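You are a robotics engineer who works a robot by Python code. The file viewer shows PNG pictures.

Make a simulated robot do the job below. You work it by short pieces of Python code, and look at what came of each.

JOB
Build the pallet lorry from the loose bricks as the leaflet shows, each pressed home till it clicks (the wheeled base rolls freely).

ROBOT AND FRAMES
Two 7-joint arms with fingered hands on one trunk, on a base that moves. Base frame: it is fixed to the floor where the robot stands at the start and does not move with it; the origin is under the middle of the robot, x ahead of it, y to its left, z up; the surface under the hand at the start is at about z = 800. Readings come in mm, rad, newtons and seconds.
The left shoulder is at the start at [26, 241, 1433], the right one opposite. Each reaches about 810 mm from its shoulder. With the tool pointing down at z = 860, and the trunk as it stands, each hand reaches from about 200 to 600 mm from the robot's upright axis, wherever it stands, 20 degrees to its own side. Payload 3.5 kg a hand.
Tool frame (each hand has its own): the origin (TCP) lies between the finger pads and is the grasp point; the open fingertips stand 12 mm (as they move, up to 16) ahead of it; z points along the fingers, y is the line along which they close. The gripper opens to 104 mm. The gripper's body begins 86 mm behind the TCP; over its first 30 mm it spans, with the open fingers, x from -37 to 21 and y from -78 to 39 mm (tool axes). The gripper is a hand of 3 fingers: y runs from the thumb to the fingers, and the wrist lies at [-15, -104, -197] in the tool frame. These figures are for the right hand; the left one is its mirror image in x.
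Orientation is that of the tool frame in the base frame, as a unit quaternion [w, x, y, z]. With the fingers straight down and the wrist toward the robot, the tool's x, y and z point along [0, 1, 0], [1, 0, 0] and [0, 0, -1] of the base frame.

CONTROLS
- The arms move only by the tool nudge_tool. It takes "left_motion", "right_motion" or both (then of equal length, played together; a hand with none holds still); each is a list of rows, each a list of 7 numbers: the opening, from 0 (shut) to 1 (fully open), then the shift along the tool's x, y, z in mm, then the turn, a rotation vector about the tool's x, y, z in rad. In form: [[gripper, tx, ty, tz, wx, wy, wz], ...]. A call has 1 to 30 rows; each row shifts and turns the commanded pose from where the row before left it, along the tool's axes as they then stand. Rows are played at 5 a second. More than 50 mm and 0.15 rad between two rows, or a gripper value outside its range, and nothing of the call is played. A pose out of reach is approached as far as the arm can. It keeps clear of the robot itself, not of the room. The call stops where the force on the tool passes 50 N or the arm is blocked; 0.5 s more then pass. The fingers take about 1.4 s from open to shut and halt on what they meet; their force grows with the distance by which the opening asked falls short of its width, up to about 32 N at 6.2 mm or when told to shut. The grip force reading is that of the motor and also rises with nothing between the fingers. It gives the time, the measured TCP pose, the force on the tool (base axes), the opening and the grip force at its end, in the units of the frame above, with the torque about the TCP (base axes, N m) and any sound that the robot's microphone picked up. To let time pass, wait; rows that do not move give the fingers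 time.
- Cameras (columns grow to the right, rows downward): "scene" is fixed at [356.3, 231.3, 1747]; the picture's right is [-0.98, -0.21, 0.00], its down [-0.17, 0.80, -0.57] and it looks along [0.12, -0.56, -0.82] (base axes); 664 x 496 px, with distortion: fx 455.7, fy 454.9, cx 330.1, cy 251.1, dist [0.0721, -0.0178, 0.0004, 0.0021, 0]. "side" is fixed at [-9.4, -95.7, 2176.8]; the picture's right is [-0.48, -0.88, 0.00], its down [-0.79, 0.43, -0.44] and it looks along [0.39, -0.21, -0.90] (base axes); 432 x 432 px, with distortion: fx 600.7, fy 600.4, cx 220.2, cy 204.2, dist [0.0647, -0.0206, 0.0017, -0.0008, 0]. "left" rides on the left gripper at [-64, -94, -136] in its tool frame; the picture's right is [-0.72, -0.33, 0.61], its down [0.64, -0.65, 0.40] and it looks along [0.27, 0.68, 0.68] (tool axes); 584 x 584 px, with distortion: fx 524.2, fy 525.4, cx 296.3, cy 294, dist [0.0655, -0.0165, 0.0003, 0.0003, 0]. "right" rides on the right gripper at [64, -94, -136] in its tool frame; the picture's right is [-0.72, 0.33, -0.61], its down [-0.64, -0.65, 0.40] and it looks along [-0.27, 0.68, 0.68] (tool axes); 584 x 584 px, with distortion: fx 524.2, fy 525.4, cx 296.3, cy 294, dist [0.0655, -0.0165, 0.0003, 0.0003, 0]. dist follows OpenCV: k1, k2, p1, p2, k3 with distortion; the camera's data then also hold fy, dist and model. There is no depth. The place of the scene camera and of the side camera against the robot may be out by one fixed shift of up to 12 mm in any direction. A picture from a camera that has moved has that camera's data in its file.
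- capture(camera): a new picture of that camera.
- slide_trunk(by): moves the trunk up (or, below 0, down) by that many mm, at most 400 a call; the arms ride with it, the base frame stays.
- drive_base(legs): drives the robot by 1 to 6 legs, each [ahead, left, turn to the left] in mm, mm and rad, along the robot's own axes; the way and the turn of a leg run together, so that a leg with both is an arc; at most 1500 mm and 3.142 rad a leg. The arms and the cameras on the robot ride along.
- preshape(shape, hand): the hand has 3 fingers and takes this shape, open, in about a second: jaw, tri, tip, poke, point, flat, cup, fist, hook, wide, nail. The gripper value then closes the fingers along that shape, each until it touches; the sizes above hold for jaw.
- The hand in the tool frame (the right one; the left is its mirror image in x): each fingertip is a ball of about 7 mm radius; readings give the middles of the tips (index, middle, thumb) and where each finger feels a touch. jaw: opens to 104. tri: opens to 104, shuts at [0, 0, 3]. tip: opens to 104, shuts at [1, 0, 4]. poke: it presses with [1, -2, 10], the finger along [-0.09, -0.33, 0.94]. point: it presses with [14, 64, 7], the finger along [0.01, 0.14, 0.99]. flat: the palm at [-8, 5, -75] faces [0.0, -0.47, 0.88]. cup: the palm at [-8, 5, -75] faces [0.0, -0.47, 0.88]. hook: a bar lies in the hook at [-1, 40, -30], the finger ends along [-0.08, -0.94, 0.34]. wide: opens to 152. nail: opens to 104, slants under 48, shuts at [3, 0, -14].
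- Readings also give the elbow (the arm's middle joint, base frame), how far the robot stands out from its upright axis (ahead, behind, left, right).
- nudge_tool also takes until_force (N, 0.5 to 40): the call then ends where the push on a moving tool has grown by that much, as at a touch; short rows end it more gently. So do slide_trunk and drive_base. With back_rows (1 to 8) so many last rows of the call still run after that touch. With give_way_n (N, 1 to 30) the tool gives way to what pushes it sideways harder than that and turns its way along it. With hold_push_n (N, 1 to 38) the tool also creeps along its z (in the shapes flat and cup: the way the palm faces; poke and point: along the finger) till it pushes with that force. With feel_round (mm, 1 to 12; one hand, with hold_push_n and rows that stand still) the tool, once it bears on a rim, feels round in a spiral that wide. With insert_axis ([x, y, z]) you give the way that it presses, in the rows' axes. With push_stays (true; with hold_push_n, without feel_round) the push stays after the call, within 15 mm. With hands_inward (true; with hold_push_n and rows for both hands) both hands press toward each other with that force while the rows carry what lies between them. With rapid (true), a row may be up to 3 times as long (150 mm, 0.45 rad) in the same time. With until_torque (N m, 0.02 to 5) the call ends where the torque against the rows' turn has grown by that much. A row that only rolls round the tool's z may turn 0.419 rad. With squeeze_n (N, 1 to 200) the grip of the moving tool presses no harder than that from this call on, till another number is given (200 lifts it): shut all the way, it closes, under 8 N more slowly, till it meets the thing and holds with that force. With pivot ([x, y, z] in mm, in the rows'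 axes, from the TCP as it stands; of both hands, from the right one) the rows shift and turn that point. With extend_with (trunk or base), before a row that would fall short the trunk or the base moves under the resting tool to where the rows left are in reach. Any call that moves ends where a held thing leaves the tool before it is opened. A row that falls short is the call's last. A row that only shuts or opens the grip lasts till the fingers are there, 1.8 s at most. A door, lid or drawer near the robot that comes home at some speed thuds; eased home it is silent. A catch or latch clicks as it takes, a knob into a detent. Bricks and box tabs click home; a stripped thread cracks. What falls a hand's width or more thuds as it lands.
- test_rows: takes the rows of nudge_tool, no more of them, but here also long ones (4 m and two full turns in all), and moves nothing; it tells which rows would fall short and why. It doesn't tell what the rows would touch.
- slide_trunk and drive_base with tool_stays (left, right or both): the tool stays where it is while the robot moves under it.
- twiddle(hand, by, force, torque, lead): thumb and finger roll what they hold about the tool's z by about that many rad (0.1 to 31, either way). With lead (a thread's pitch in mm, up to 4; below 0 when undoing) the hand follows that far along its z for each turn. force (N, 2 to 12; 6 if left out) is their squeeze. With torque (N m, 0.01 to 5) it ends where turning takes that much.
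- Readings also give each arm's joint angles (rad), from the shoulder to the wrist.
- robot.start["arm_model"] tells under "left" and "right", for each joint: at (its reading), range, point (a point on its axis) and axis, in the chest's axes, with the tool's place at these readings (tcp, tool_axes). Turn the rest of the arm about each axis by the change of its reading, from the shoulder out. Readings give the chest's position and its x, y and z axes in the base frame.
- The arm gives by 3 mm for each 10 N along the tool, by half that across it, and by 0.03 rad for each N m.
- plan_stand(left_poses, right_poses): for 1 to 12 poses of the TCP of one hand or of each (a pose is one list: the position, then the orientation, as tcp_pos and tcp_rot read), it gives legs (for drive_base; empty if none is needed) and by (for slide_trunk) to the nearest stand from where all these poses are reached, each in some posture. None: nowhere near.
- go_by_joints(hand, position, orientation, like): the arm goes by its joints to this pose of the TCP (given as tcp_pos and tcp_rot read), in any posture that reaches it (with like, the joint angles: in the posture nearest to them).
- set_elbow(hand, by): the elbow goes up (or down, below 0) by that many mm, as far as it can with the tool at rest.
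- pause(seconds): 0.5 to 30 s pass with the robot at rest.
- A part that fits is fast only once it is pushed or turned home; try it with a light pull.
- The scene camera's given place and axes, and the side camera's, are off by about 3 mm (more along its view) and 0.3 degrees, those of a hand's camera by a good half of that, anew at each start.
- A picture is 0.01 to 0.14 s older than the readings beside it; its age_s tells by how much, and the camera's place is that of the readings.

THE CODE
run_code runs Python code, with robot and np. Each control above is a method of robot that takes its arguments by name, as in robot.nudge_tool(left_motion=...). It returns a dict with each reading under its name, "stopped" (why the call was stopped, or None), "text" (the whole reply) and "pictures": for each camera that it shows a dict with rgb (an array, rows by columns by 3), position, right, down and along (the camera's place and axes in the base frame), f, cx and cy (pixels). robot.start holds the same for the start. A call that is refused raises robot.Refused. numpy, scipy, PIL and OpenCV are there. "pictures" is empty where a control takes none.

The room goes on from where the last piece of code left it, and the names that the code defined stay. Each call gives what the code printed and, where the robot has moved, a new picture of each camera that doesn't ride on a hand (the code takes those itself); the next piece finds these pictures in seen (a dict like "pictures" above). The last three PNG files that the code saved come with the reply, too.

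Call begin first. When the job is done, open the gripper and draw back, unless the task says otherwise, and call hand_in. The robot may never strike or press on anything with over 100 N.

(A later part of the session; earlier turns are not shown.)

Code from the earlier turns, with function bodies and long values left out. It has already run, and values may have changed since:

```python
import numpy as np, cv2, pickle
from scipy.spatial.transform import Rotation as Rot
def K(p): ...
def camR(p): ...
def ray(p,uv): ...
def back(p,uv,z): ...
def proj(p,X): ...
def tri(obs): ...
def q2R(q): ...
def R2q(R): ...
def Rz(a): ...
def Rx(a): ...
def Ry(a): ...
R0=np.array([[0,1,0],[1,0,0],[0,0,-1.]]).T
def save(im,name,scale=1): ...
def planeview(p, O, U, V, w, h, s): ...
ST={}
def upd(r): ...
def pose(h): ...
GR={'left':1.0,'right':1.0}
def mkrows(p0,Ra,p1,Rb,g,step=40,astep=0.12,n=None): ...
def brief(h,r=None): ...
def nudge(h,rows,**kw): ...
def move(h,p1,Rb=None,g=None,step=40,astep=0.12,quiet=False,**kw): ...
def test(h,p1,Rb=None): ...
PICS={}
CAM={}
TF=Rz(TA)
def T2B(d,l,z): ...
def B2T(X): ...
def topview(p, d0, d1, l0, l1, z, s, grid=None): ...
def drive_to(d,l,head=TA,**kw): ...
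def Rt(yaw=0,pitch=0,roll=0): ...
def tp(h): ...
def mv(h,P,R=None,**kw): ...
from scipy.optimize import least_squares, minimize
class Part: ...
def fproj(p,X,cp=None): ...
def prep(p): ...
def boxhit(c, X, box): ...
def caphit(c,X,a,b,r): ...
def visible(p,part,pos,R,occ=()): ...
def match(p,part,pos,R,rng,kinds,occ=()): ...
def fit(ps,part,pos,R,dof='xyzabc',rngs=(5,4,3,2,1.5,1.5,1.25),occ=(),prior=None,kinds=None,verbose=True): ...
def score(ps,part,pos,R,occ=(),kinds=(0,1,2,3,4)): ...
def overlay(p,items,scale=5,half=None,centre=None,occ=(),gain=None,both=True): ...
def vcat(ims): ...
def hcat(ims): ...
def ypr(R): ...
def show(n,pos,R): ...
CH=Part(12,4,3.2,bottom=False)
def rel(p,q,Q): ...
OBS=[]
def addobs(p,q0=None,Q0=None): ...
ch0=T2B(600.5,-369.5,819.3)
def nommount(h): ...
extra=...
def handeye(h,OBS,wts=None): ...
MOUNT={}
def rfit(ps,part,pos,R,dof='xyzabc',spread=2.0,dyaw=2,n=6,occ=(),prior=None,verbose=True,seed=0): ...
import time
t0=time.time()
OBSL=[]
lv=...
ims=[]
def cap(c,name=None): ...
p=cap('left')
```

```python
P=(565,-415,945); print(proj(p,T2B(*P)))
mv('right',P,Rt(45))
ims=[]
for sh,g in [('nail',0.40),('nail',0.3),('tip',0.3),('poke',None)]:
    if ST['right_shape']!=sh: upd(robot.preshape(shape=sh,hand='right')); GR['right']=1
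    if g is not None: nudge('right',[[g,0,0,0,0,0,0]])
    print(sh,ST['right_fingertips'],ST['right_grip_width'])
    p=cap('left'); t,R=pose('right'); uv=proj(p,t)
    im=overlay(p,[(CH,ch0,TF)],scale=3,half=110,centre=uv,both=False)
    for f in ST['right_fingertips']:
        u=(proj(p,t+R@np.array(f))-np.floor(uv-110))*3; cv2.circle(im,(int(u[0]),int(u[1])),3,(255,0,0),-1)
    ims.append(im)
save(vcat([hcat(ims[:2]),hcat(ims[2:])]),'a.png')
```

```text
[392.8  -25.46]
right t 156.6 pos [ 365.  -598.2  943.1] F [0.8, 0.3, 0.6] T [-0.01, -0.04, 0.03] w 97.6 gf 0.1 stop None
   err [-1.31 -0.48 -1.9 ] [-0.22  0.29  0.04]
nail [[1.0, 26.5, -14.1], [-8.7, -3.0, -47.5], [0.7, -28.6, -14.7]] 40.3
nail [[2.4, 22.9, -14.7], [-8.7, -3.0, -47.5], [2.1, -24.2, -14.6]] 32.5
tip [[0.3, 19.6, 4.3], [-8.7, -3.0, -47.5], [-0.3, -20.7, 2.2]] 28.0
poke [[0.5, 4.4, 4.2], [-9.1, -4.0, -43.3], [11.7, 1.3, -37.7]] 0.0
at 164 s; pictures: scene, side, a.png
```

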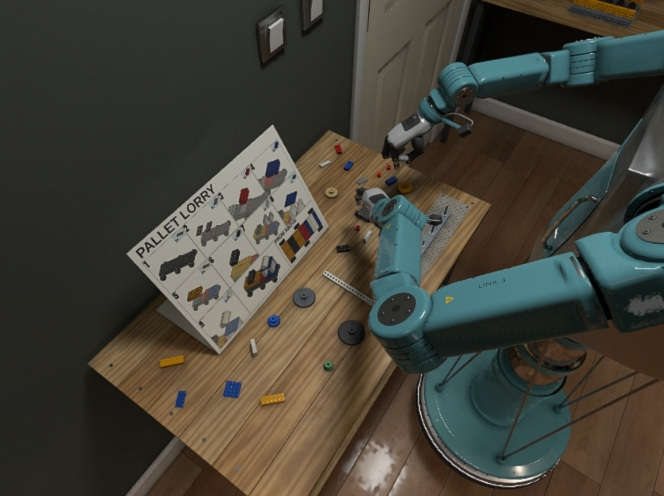

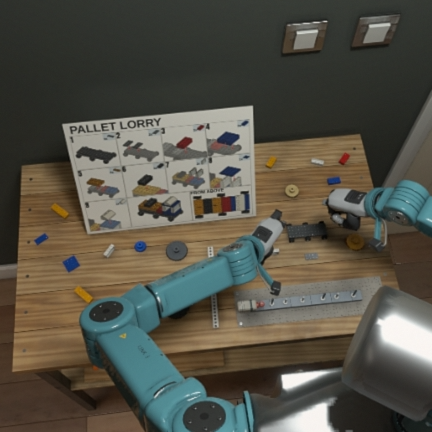

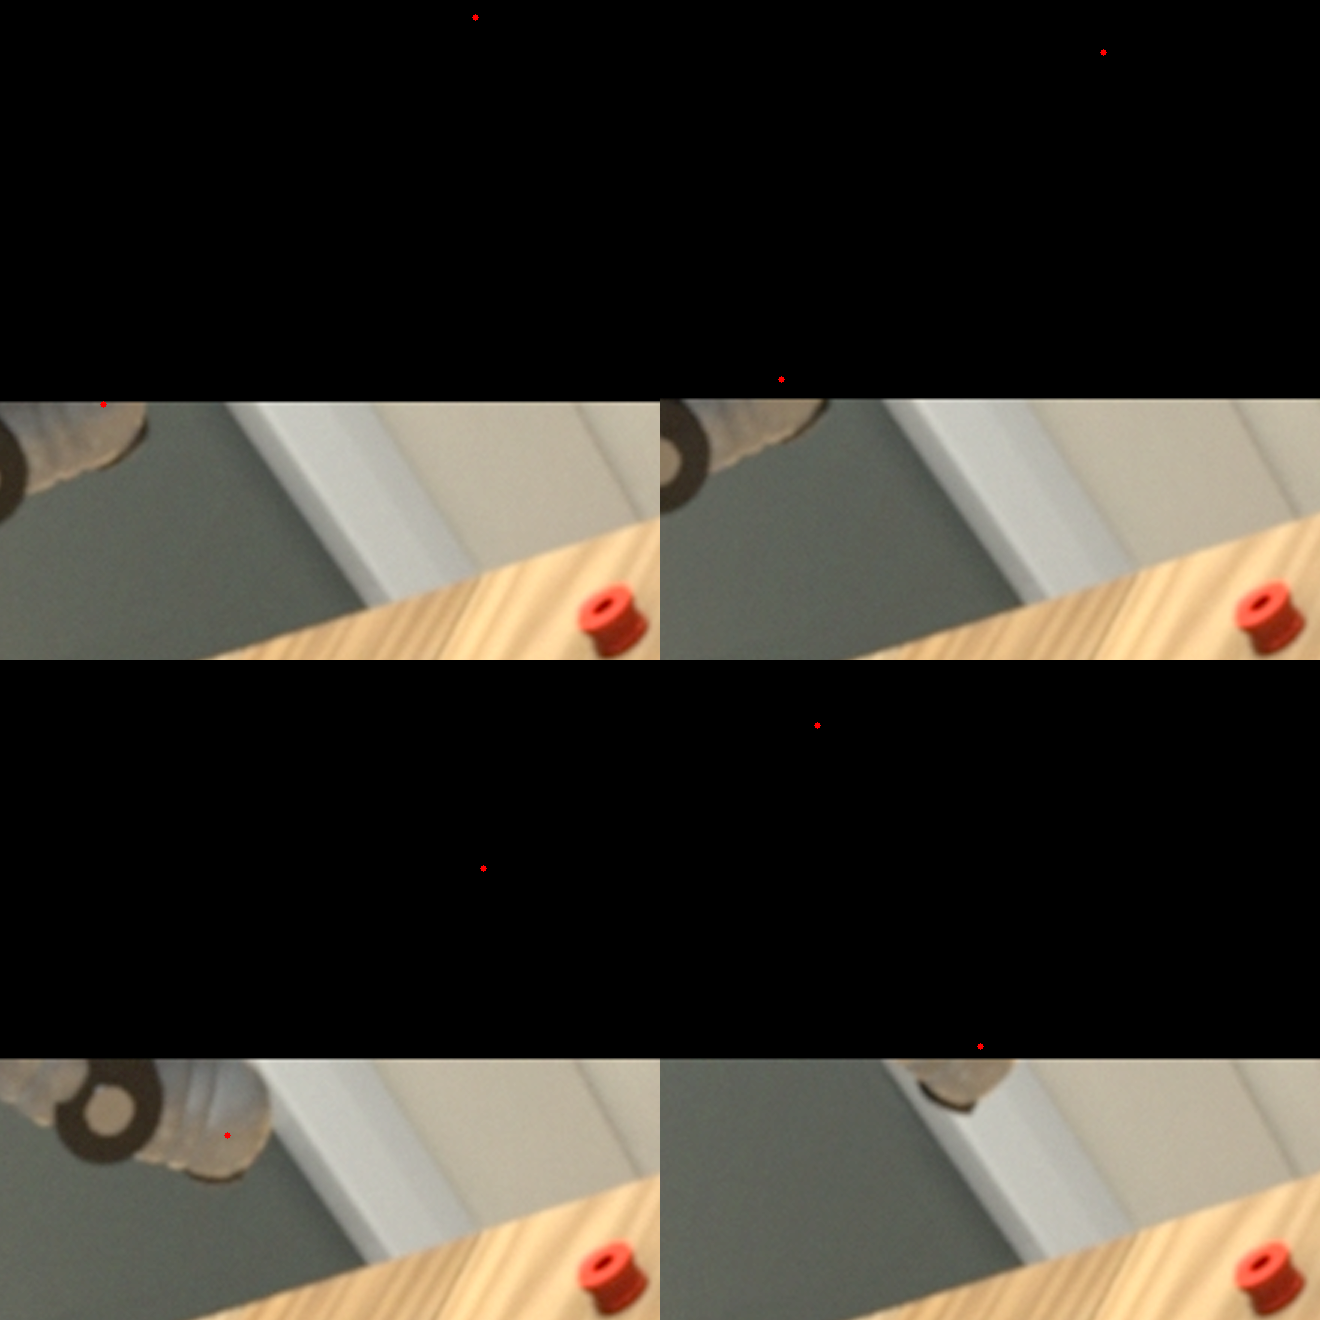

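```python
mv('right',(565,-405,890),Rt(45))
def look_tips(p,h,half=100,scale=3):
    t,R=pose(h); uv=proj(p,t+R@np.array([0,0,-5]))
    im=overlay(p,[(CH,ch0,TF)],scale=scale,half=half,centre=uv,both=False,occ=[(ch0,TF,[-999]*3,[999]*3)])
    for f in ST[h+'_fingertips']:
        u=(proj(p,t+R@np.array(f))-np.floor(uv-half))*scale; cv2.circle(im,(int(u[0]),int(u[1])),3,(255,0,0),-1)
    return im
ims=[]
for sh,g in [('poke',None),('nail',0.40),('nail',0.3),('tip',0.3)]:
    if ST['right_shape']!=sh: upd(robot.preshape(shape=sh,hand='right')); GR['right']=1
    if g is not None: nudge('right',[[g,0,0,0,0,0,0]])
    print(sh,ST['right_fingertips'],ST['right_grip_width'])
    p=cap('left','tips_'+sh); ims.append(look_tips(p,'right',110))
save(vcat([hcat(ims[:2]),hcat(ims[2:])]),'a.png')
```

```text
right t 165.2 pos [ 370.6 -588.5  890.4] F [-0.4, 0.0, -0.2] T [0.0, 0.04, -0.02] w 0.0 gf 0.1 stop None
   err [ 0.51 -0.04  0.4 ] [-0.13  0.22 -0.05]
poke [[2.3, 0.1, 3.8], [-9.5, -3.6, -46.6], [6.2, -3.9, -40.7]] 0.0
nail [[1.7, 27.4, -14.1], [-9.5, -3.6, -46.6], [1.8, -29.3, -15.6]] 42.0
nail [[1.6, 21.4, -15.6], [-8.0, -4.6, -47.7], [2.8, -23.2, -14.7]] 30.2
tip [[-0.3, 23.4, 3.8], [-8.6, -3.2, -46.6], [0.4, -23.1, 3.3]] 29.8
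at 172 s; pictures: scene, side, a.png
```

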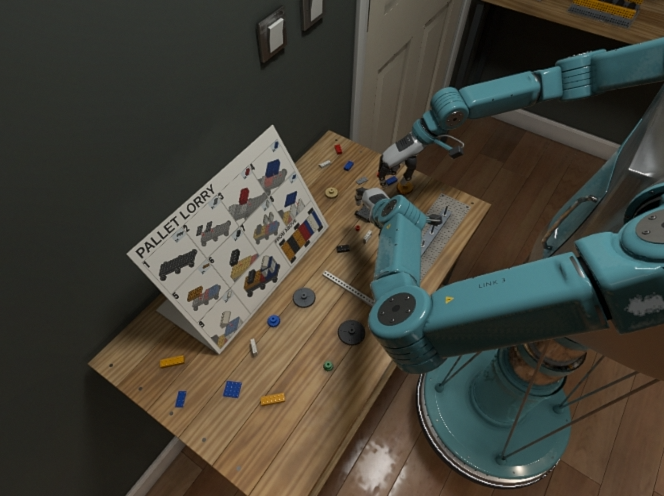

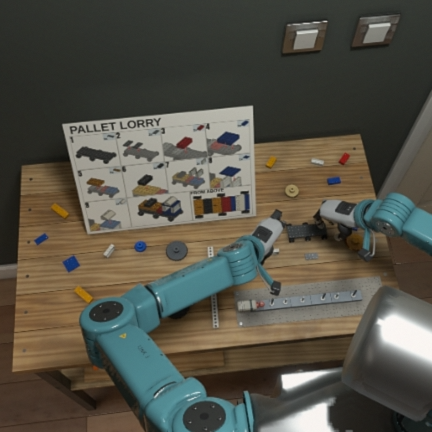

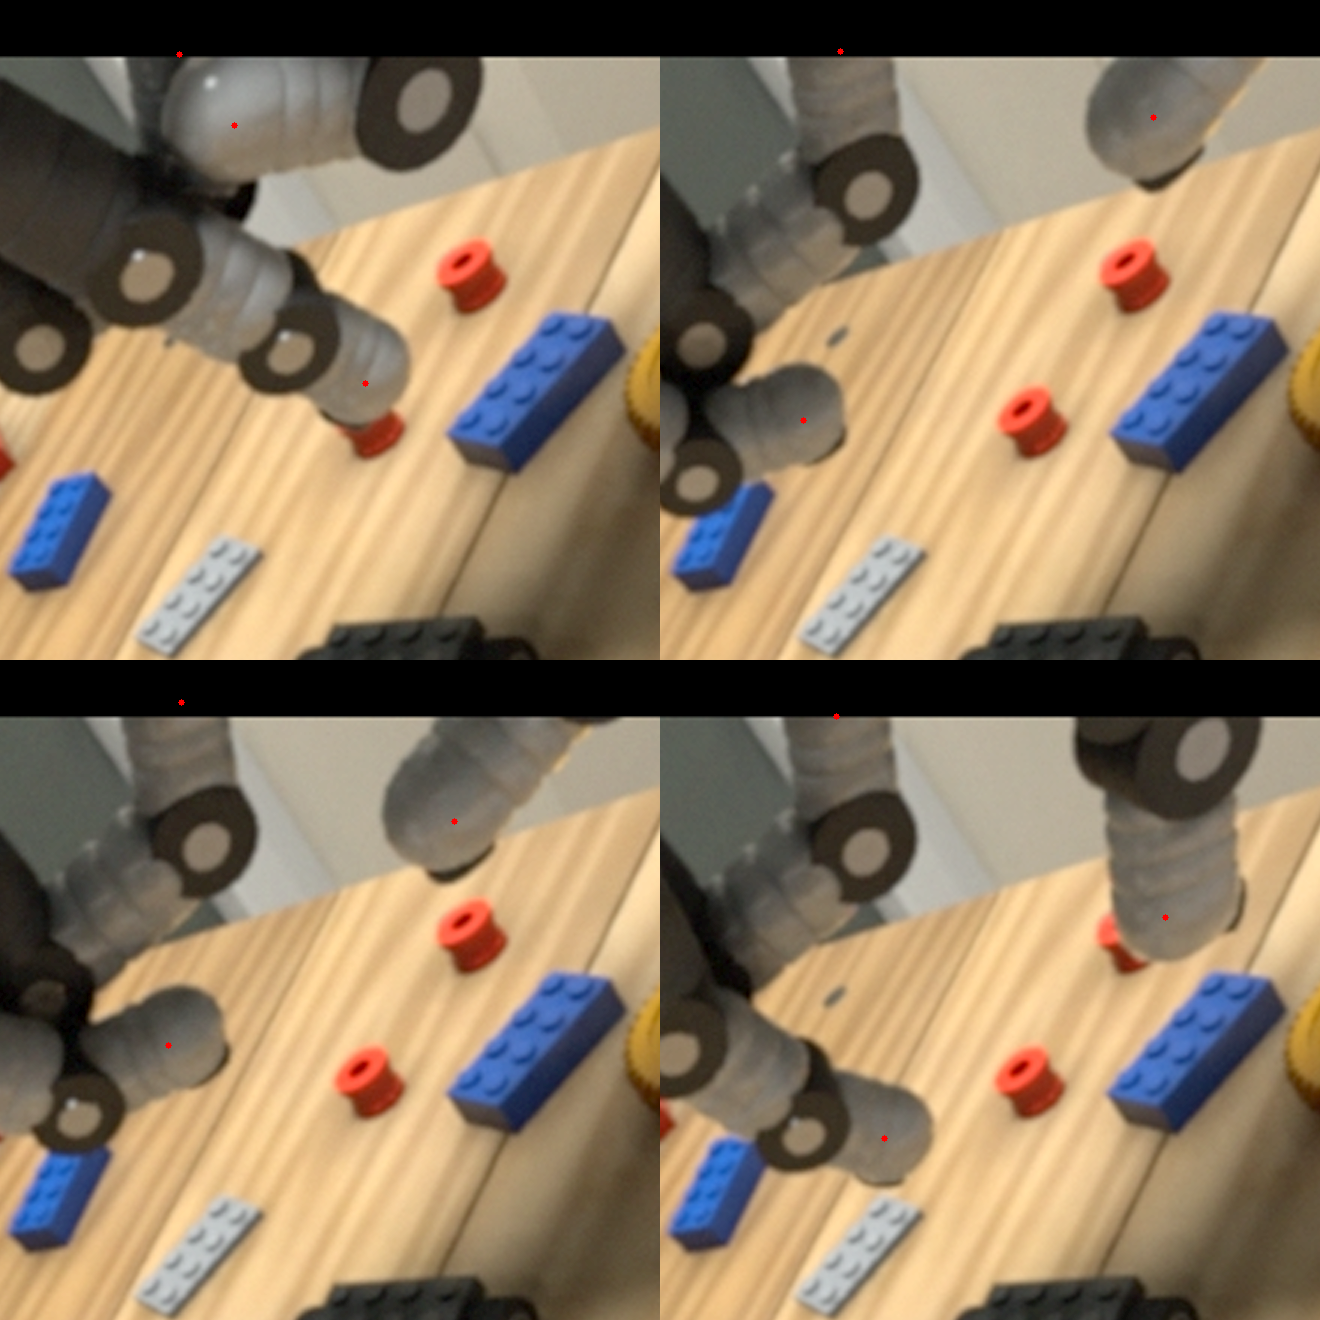

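```python
def remount(p,h):
    m,M=MOUNT[h]; p['position']=p['tcp']+p['R']@m; C_=p['R']@M
    p['right'],p['down'],p['along']=C_.T; p['_R']=C_; prep(p); p['_R']=C_
for n,p in PICS.items():
    if n.startswith('call'): remount(p,'left')
    elif n.startswith('cal'): remount(p,'right')
ch0=T2B(602.5,-368.6,816.4); chR=TF@Rz(-90.5)
# anchor every calibration view on the chassis
def anchor(p,part,pos,R,**kw):
    q,Q=rfit(p,part,pos,R,dof='xyzc',n=3,spread=1.5,dyaw=0.5,verbose=False,**kw)
    D=R@Q.T; p['position']=pos+D@(p['position']-q); p['_R']=D@p['_R']; p['right'],p['down'],p['along']=p['_R'].T
for n in ['cal0','cal1','cal2','cal3','cal4','calb0','calb2','calb5','calb6']: anchor(PICS[n],CH,ch0,chR)
save(topview(PICS['cal1'],560,850,-560,-380,805,4,20),'a.png')
save(topview(PICS['cal3'],500,640,-400,-180,805,5,20),'b.png')
# side elevation of the near wheels
ims=[]
for n in ['cal2','cal4']:
    im=planeview(PICS[n],ch0+chR@np.array([-55,-24.5,10]),chR[:,0],np.array([0,0,-1.]),110,35,10); ims.append((255*(im/255)**.55).astype(np.uint8))
save(vcat(ims),'c.png')
```

```text
at 172 s; pictures: a.png, b.png, c.png
```

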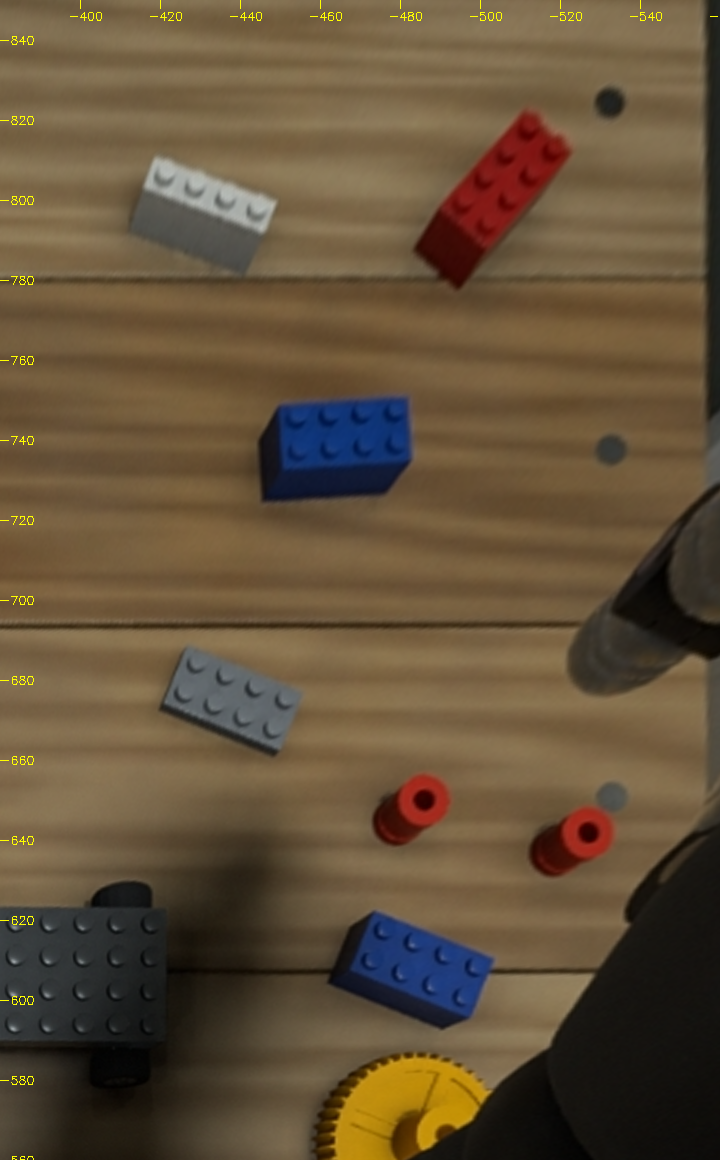

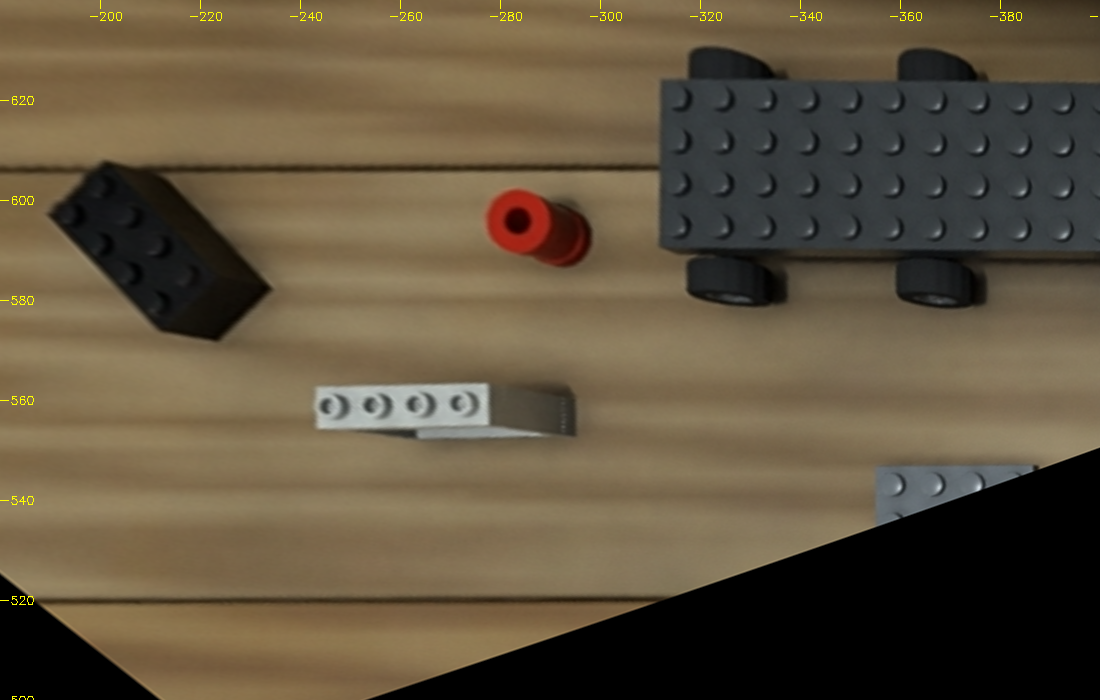

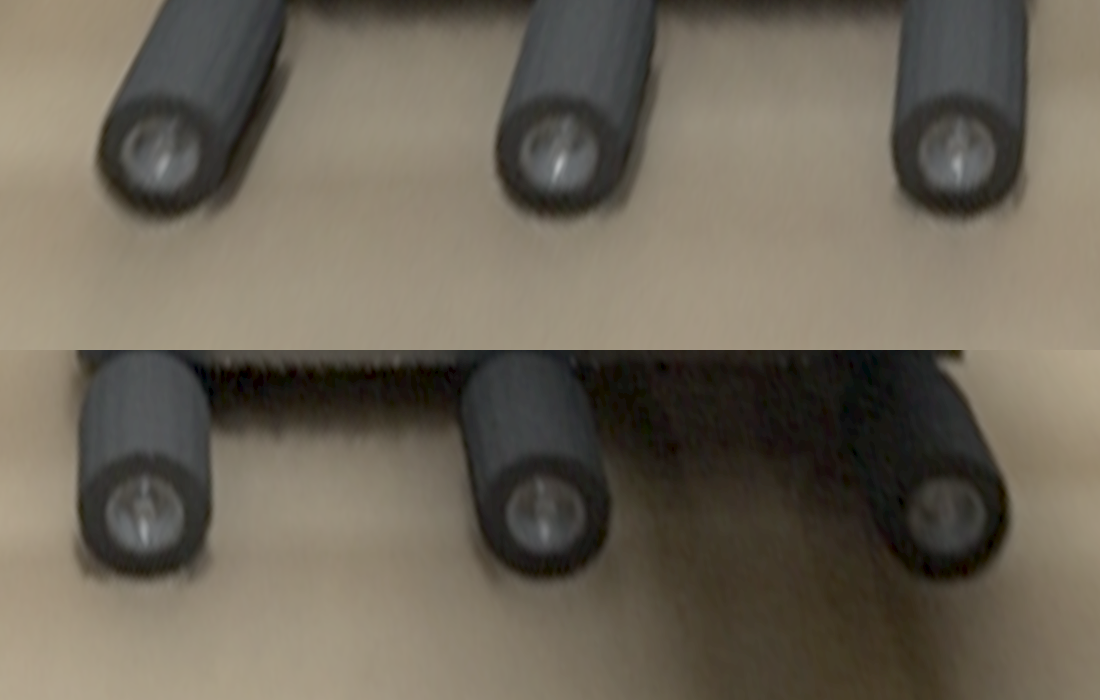

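```python
PL=Part(4,2,3.2); BR=Part(4,2,9.6); BR6=Part(6,2,9.6); PL44=Part(4,4,3.2); WIN=Part(4,1,19.2)
L={}
def fitloose(name,part,names,d,l,z,yaw,spread=3,dof='xyzc'):
    ps=[PICS[n] for n in names]
    q,Q=rfit(ps,part,T2B(d,l,z),TF@Rz(yaw),dof=dof,spread=spread,dyaw=4,n=6); show(name,q,Q); L[name]=(part,q,Q)
    return hcat([overlay(p,[(part,q,Q)],scale=None,half=80,both=False) for p in ps])
ims=[]
ims.append(fitloose('grey1',PL,['cal4','calb0'],539,-371,805,90))
ims.append(fitloose('grey2',PL,['cal0','cal1'],675,-437.5,805,68))
ims.append(fitloose('blue1',BR,['cal1','calb5'],606,-481,811,68))
im=vcat(ims); save(im,'a.png',0.7)
print(tri([(PICS['cal2'],(620-584,246)),(PICS['cal4'],(678-584,893-584))]))
X,e=tri([(PICS['cal2'],(656-584,343)),(PICS['cal4'],(757-584,953-584))]); print(chR.T@(X-ch0),e)
```

```text
fit n [295, 31] med 0.24 in 0.86 sd [0.05 0.07 0.17 0.1 ]
  scores [3.78 3.78 3.78 3.78 3.78 3.78]
grey1 T [ 539.29 -370.28  803.22] ypr [90.51  0.    0.  ]
  fit n [275, 282] med 0.23 in 0.83 sd [0.12 0.15 0.2  0.13]
  scores [4.88 4.88 4.88 4.88 4.88 4.88]
grey2 T [ 677.53 -439.7   802.31] ypr [67.84  0.    0.  ]
  fit n [299, 14] med 0.18 in 0.87 sd [0.05 0.33 0.41 0.16]
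  scores [3. 3. 3. 3. 3. 3.]
blue1 T [ 607.62 -483.13  808.45] ypr [68.04  0.    0.  ]
(array([ 412.77, -522.77,  808.02]), [array([ 0.4, -0.3]), array([-0.2,  0.4])])
[ -0.08 -20.9  -12.03] [array([ 0.9, -0.6]), array([-0.3,  0.8])]
at 172 s; pictures: a.png
```

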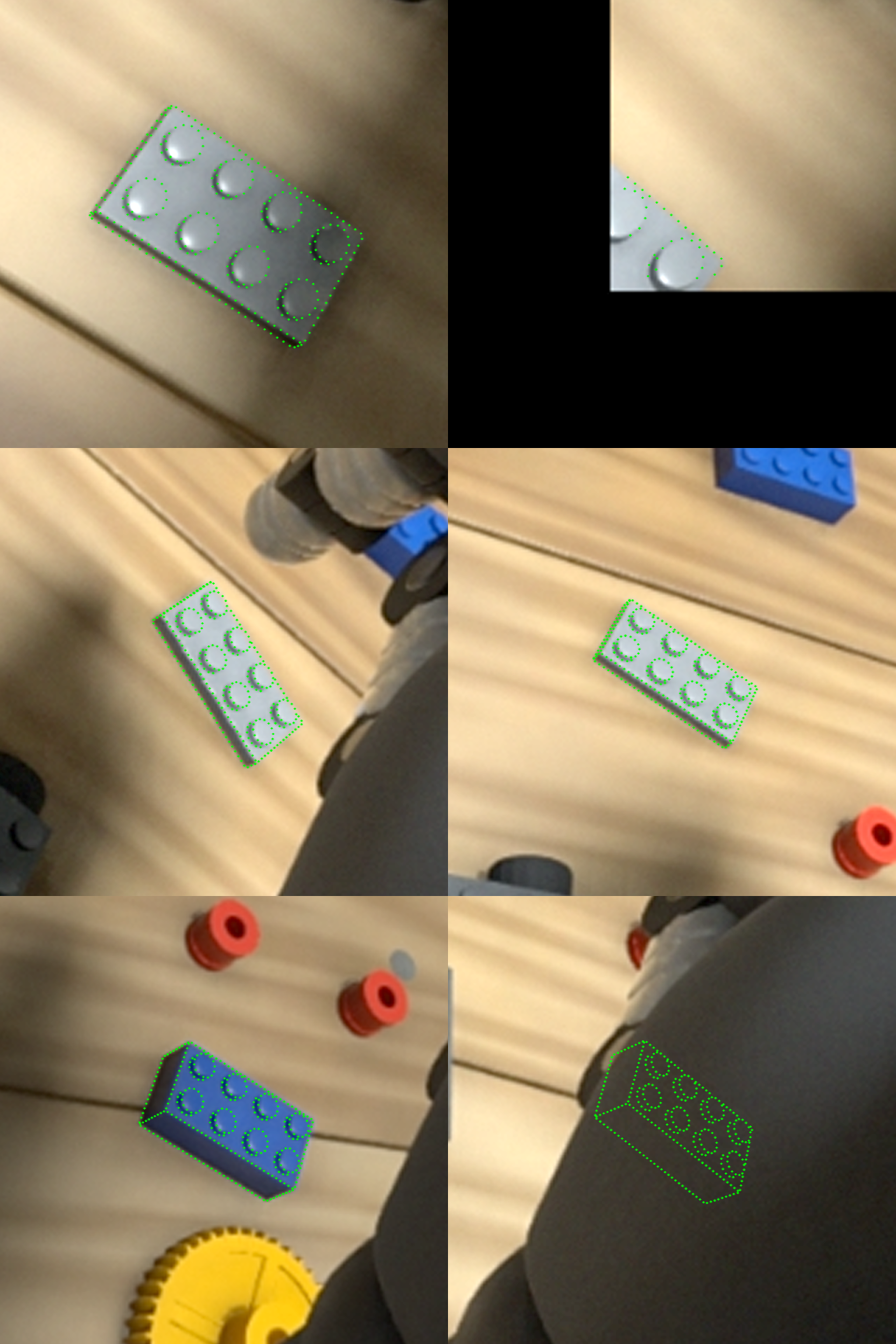

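```python
mv('left',(500,-150,960),Rt(-25))
upd(robot.preshape(shape='nail',hand='right')); GR['right']=1
nudge('right',[[0.41,0,0,0,0,0,0]])
ZT=799.6
def yaw_of(Q): return ypr(Q)[0]
def tipsW(h):
    t,R=pose(h); return np.array(ST[h+'_fingertips'])@R.T+t
def drawballs(im,p,h,centre,half,scale,r=7.0):
    W=np.array(p['tips'])@p['R'].T+p['tcp'] if p['h']==h else tipsW(h)
    x0=np.array([int(centre[0]-half),int(centre[1]-half)])
    for X in W[[0,2]]:
        v=X-p['position']; v/=np.linalg.norm(v); a=np.cross(v,[0,0,1]);a/=np.linalg.norm(a);b=np.cross(v,a)
        th=np.linspace(0,2*np.pi,40)[:,None]
        for u in fproj(p,X+r*(np.cos(th)*a+np.sin(th)*b)):
            u=(u-x0+.5)*scale-.5; cv2.circle(im,(int(u[0]),int(u[1])),1,(255,60,60),-1)
    return im
def view(p,items,X,half=110,scale=4,h='right',occ=(),both=False):
    c=proj(p,X); im=overlay(p,items,scale=scale,half=half,centre=c,both=both,occ=occ)
    if both: im[:,im.shape[1]//2:]=drawballs(np.ascontiguousarray(im[:,im.shape[1]//2:]),p,h,c,half,scale); return im
    return drawballs(im,p,h,c,half,scale)
part,q,Q=L['grey1']
mv('right',B2T(q)*[1,1,0]+[0,0,860],Rt(yaw_of(Q)))
mv('right',B2T(q)*[1,1,0]+[0,0,815],Rt(yaw_of(Q)))
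p=cap('right'); q,Q=rfit(p,part,q,Q,dof='xyzc'); show('g',q,Q); print(ST['right_fingertips'],ST['right_grip_width'])
save(view(p,[(part,q,Q)],p['tcp'],130,4),'a.png')
```

```text
left t 173.2 pos [ 406.3 -329.2  959.6] F [-0.6, -0.3, -0.9] T [0.0, 0.01, -0.01] w 103.7 gf 0.0 stop None
   err [ 0.04 -1.4  -0.4 ] [-0.02  0.36 -0.09]
right t 177.4 pos [ 359.9 -546.5  861.2] F [0.8, 0.6, -0.3] T [0.01, 0.01, 0.0] w 43.4 gf 0.0 stop None
   err [0.49 0.1  1.2 ] [ 0.05 -0.36 -0.1 ]
right t 178.3 pos [ 359.3 -546.8  813.9] F [0.5, 0.3, 0.1] T [-0.02, -0.01, 0.01] w 43.4 gf 0.2 stop None
   err [-0.11 -0.2  -1.1 ] [ 0.16  0.2  -0.1 ]
  fit n [281] med 0.18 in 0.9 sd [0.18 0.13 0.29 0.11]
  scores [4.2  4.2  4.2  4.2  3.15 3.13]
g T [ 540.39 -368.09  803.61] ypr [90.58  0.    0.  ]
[[0.8, 28.6, -14.8], [-8.6, -3.2, -46.6], [0.9, -28.2, -14.3]] 43.4
at 178 s; pictures: scene, side, a.png
```

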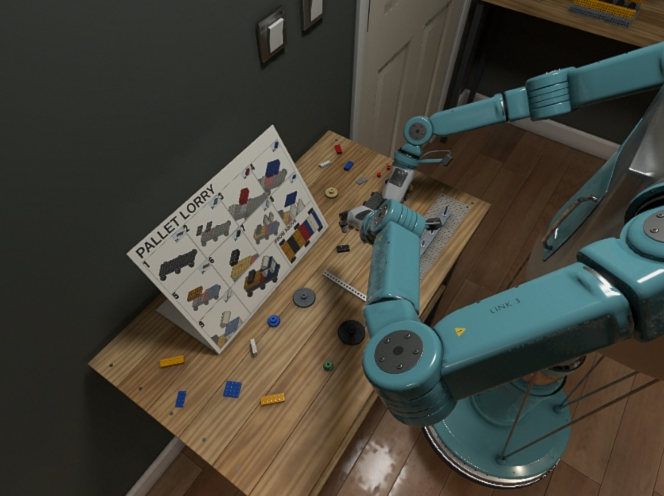

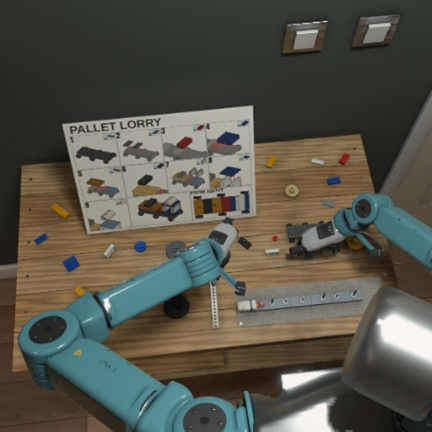

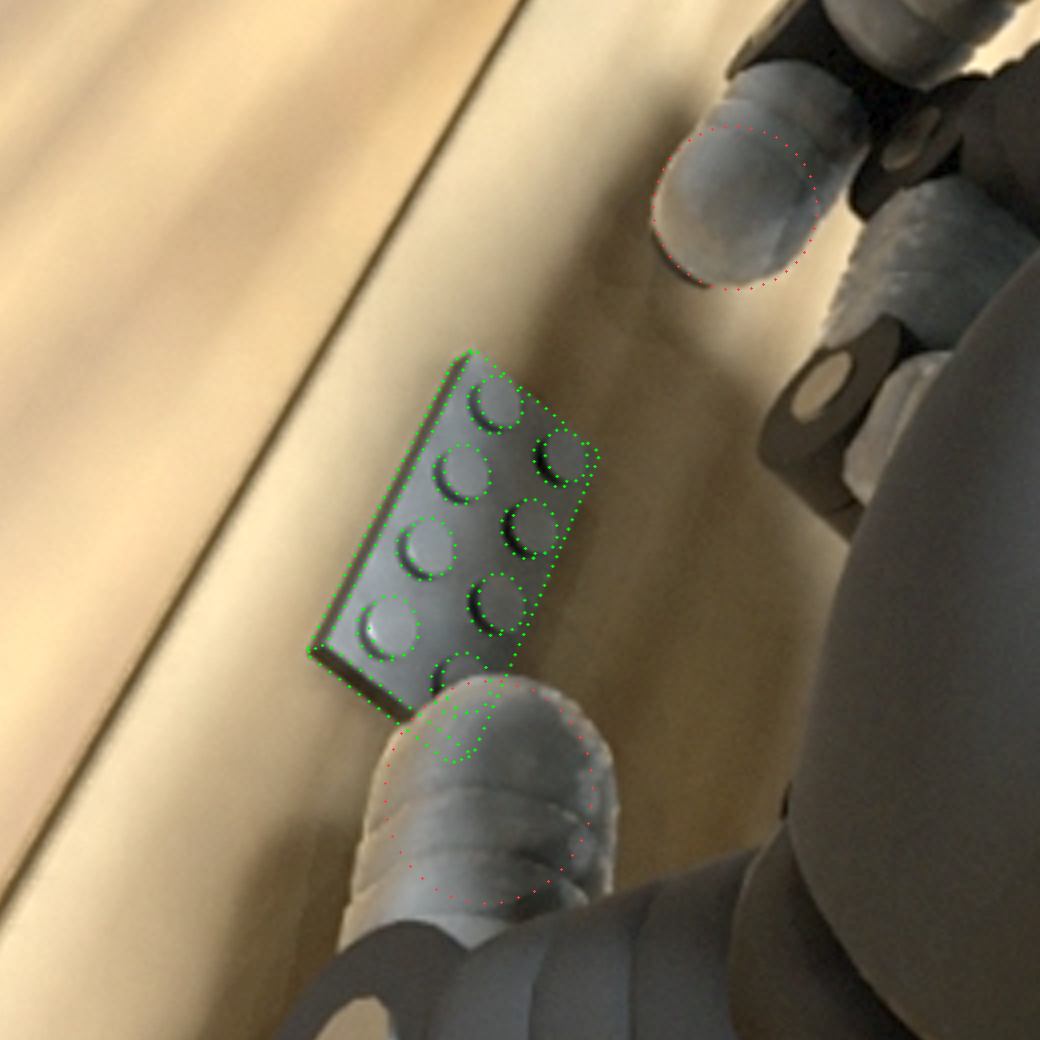

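```python
def shift(h,dW,rv=(0,0,0),n=None,g=None,still=1,step=10,**kw):
    # dW: world shift; rv: world rotation vector (rad)
    t,R=pose(h); g=GR[h] if g is None else g
    dW=np.array(dW,float)
    rows=mkrows(t,R,t+dW,Rot.from_rotvec(rv).as_matrix()@R,g,step=step,astep=0.06,n=n)+[[g,0,0,0,0,0,0]]*still
    return nudge(h,rows,**kw)
def extras(r):
    for l in r['text'].split('\n'):
        k=l.split(':')[0]
        if not any(k.endswith(s) for s in ['_tcp_pos','_tcp_rot','_ft_force','_wrist_torque','_grip_width','_grip_force','_shape','_fingertips','angles','_elbow','(down, up)','heading','stands out','chest position','chest axes']) and k!='t': print('  >',l)
def fingerocc(p):
    W=p['tips']@p['R'].T+p['tcp']; R=p['R']
    return [(W[0],W[0]+R@np.array([0,6,-6]),8.0),(W[2],W[2]+R@np.array([0,-14,-8]),8.8)]
t,R=pose('right'); d=q-(t+R@np.array([1.2,0,0])); d[2]=0; print(d)
shift('right',d+[0,0,-15]); p=cap('right'); q,Q=rfit(p,part,q,Q,dof='xyzc',occ=fingerocc(p)); t,R=pose('right'); print('in tool',R.T@(q-t),yaw_of(Q),yaw_of(R@R0.T))
i1=view(p,[(part,q,Q)],p['tcp'],130,3)
r=shift('right',[0,0,-12],n=12,still=0,until_force=3); brief('right'); extras(r); print(ST['right_fingertips'])
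p=cap('right'); q,Q=rfit(p,part,q,Q,dof='xyzc',occ=fingerocc(p)); t,R=pose('right'); print('in tool',R.T@(q-t),yaw_of(Q),yaw_of(R@R0.T))
save(hcat([i1,view(p,[(part,q,Q)],p['tcp'],130,3)]),'a.png')
```

```text
[3.07 1.36 0.  ]
  fit n [266] med 0.2 in 0.92 sd [0.19 0.14 0.28 0.12]
  scores [4.55 4.55 4.55 4.55 4.55 3.2 ]
in tool [ 2.17 -0.83 -4.32] 90.63303554012779 90.41148502413249
right t 181.6 pos [ 361.9 -545.6  793.6] F [-0.6, 0.5, 1.0] T [0.01, 0.02, 0.0] w 43.2 gf 0.0 stop stopped in row 9 (right hand): the force on the tool changed by as much as was asked; the commanded pose now lies on the row's line, as far along as the tool got
  > right_touch: [[5.7, 25.5, -5.4], -, -]
  > right joints allow a turn about the tool's z of: [0.524, 0.0]
  > stopped in row 9 (right hand): the force on the tool changed by as much as was asked; the commanded pose now lies on the row's line, as far along as the tool got
[[1.0, 28.5, -14.3], [-8.6, -3.2, -46.6], [0.9, -28.2, -14.3]]
  fit n [266] med 0.21 in 0.91 sd [0.18 0.13 0.25 0.12]
  scores [4.22 4.22 4.22 4.22 4.22 4.22]
in tool [  1.88  -1.26 -10.  ] 90.6681571237762 90.41148502413249
at 182 s; pictures: scene, side, a.png
```

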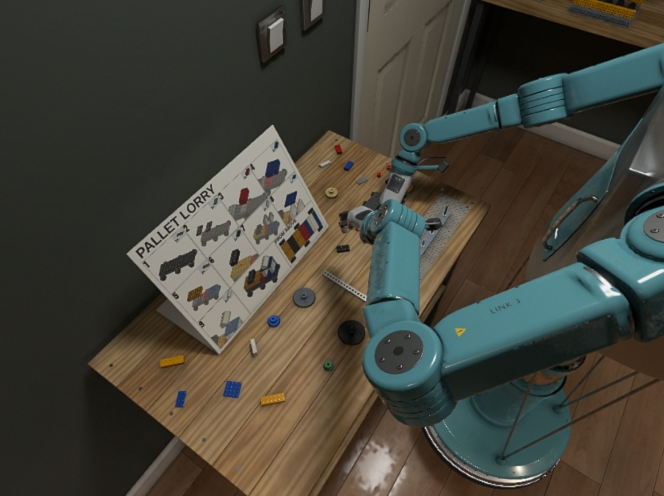

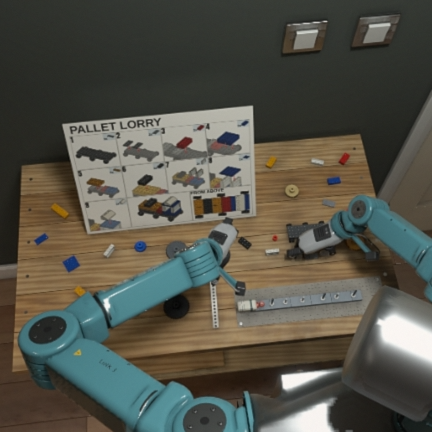

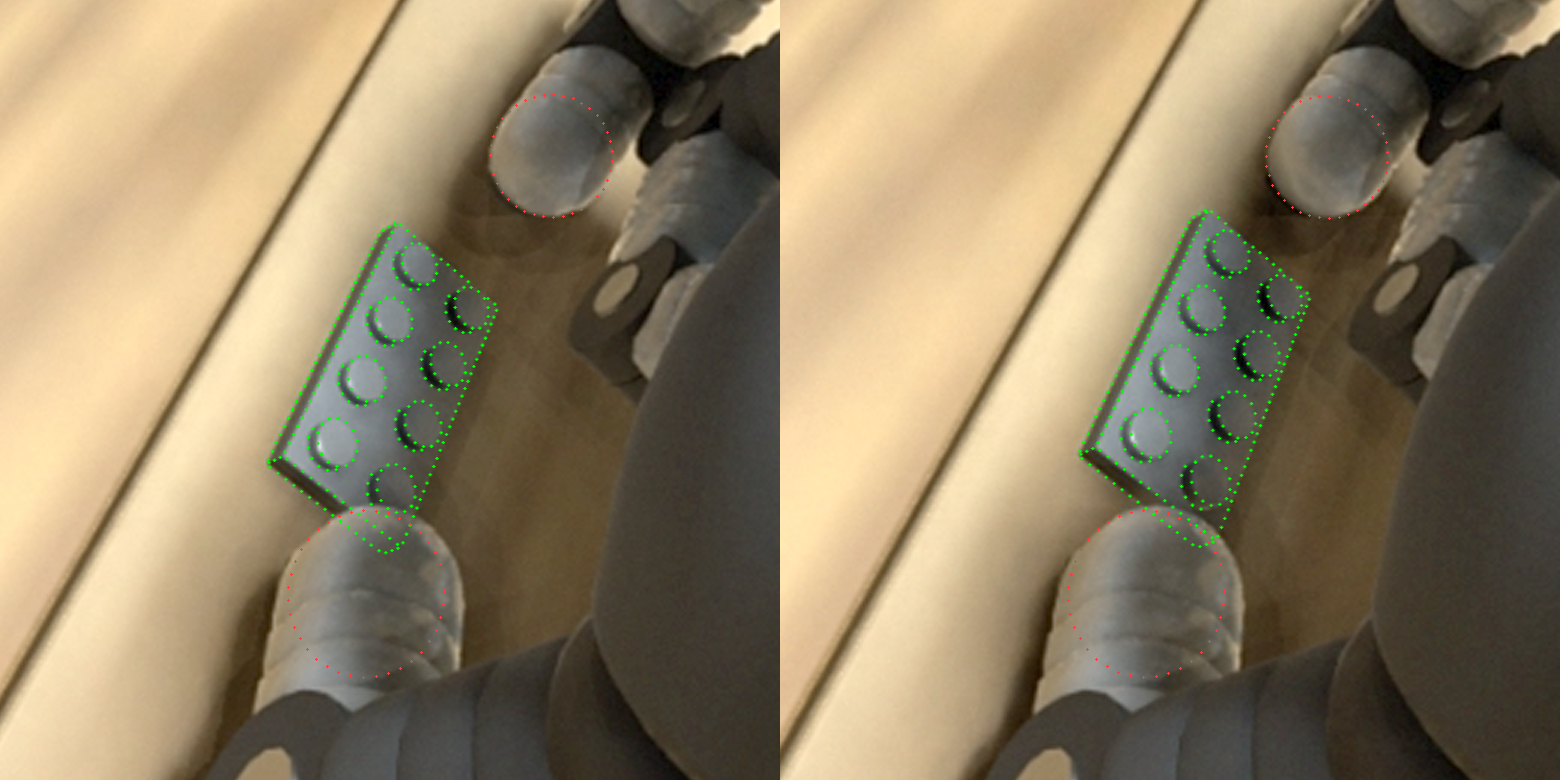

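```python
r=nudge('right',[[0,0,0,0,0,0,0]]*3,squeeze_n=5,hold_push_n=3); brief('right'); extras(r); print(ST['right_fingertips'])
def held(h,part,qt,Qt,dof='xyzabc',**kw):
    p=cap(h); t,R=p['tcp'],p['R']
    q,Q=rfit(p,part,t+R@qt,R@Qt,dof=dof,occ=fingerocc(p),**kw)
    qt,Qt=R.T@(q-t),R.T@Q
    print('held in tool',qt,'world ypr',ypr(Q),'tool ypr',ypr(R@R0.T))
    return p,q,Q,qt,Qt
t,R=pose('right'); qt,Qt=R.T@(q-t),R.T@Q
p,q,Q,qt,Qt=held('right',part,qt,Qt); i1=view(p,[(part,q,Q)],p['tcp'],100,4)
r=nudge('right',[[0,0,0,-8,0,0,0],[0,0,0,-4,0,0,0],[0,0,0,0,0,0,0]]); brief('right'); extras(r); print(ST['right_fingertips'])
p,q,Q,qt,Qt=held('right',part,qt,Qt)
save(hcat([i1,view(p,[(part,q,Q)],p['tcp'],100,4)]),'a.png')
```

```text
right t 183.4 pos [ 361.7 -545.9  793.7] F [-0.9, 0.1, 4.6] T [0.01, -0.01, -0.01] w 25.8 gf 5.1 stop None
  > left_mean force: [0.0, 0.22, 0.05]
  > right_mean force: [-0.79, -0.4, 3.09]
  > right_touch: [[-0.4, 15.2, -8.0], -, [-1.1, -17.1, -6.2]]
  > right joints allow a turn about the tool's z of: [0.524, 0.0]
[[3.0, 19.1, -12.7], [-9.0, -4.9, -53.9], [2.1, -22.8, -13.9]]
  fit n [215] med 0.15 in 0.95 sd [0.27 0.21 0.39 0.33 0.32 0.16]
  scores [4.3 4.3 4.3 4.3 4.3 4.3]
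held in tool [ 1.49 -0.04 -8.86] world ypr [91.48 -0.58 -1.19] tool ypr [90.41 -0.07  0.25]
right t 184.3 pos [ 360.7 -547.5  803.7] F [1.3, -1.0, 0.0] T [-0.01, 0.0, 0.02] w 24.7 gf 4.4 stop None
  > right_touch: [[-1.4, 14.7, -7.1], -, [-1.1, -17.4, -6.5]]
  > right joints allow a turn about the tool's z of: [2.269, 0.0]
[[3.0, 19.1, -12.7], [-8.9, -2.7, -56.7], [2.1, -22.8, -13.9]]
  fit n [214] med 0.11 in 0.95 sd [0.3  0.23 0.43 0.29 0.34 0.15]
  scores [3.77 3.77 3.77 3.77 3.77 3.77]
held in tool [ 1.94 -0.55 -8.93] world ypr [91.    0.63 -4.62] tool ypr [90.41  0.04  0.23]
at 184 s; pictures: scene, side, a.png
```

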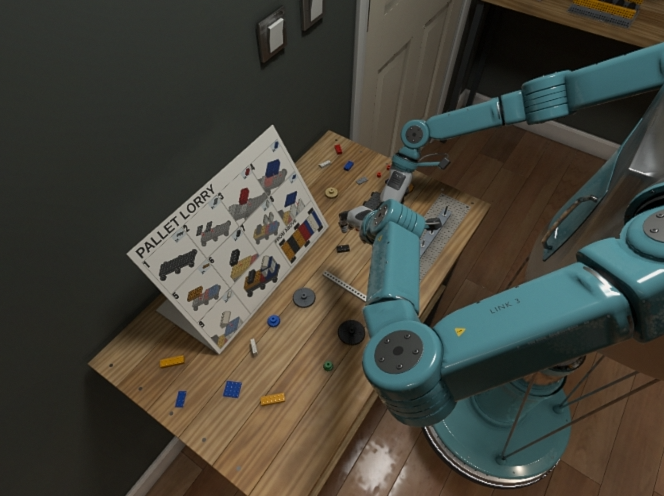

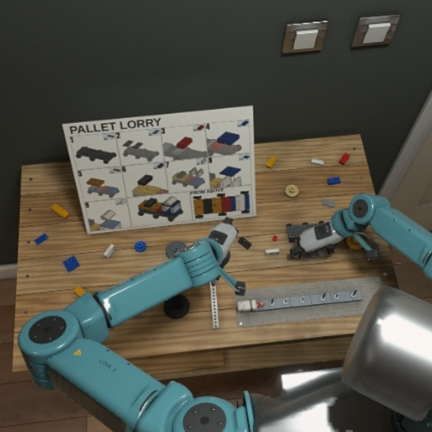

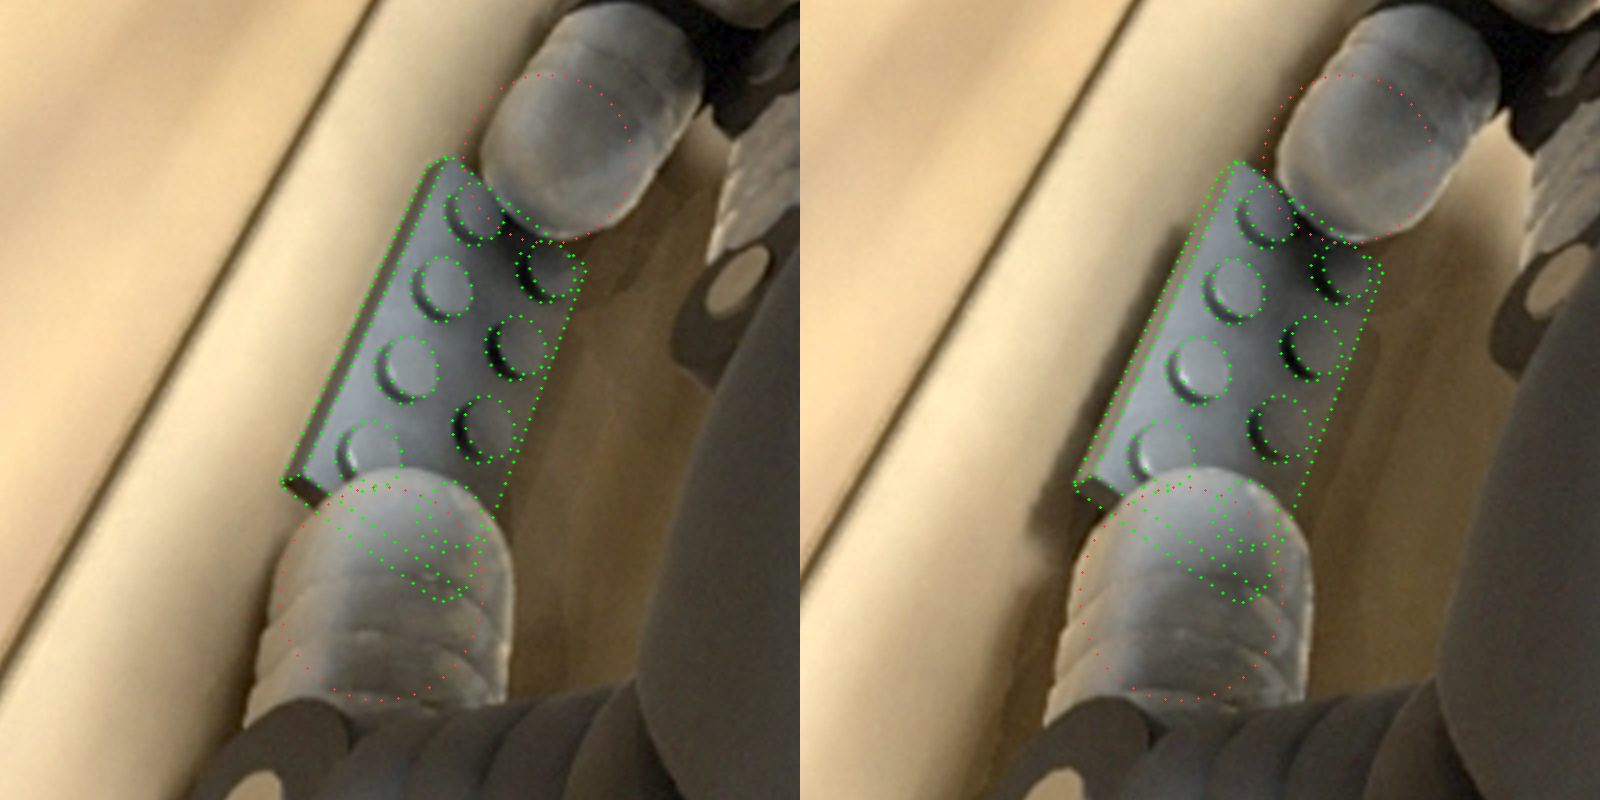

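```python
def C2W(x,y,z): return ch0+chR@np.array([x,y,z],float)
shift('right',[0,0,35],step=12)
Rg=Rt(-0.9)
move('right',C2W(-8,0,25)-Rg@qt,Rg,astep=0.1,step=25)
mv('left',(560,-265,870),Rt(-45))
p,q,Q,qt,Qt=held('right',part,qt,Qt)
pl=cap('left')
save(hcat([p['rgb'],pl['rgb']]),'a.png',1.5)
```

```text
right t 189.0 pos [ 422.1 -563.   835. ] F [0.7, -0.5, -0.3] T [-0.03, 0.01, -0.03] w 24.6 gf 5.5 stop None
   err [0.7  0.54 2.53] [ 0.22 -0.13  0.  ]
left t 190.3 pos [ 418.2 -457.6  870. ] F [0.0, 0.4, -0.5] T [-0.02, 0.0, -0.03] w 103.7 gf 0.1 stop None
   err [-0.16 -0.65  0.  ] [ 0.36 -0.04  0.04]
  fit n [209] med 0.09 in 0.98 sd [0.19 0.25 0.35 0.41 0.44 0.19]
  scores [3.45 3.45 3.45 3.45 3.45 2.89]
held in tool [ 1.94 -0.32 -8.19] world ypr [-0.38  0.44 -7.26] tool ypr [-0.8  -0.13  0.19]
at 190 s; pictures: scene, side, a.png
```

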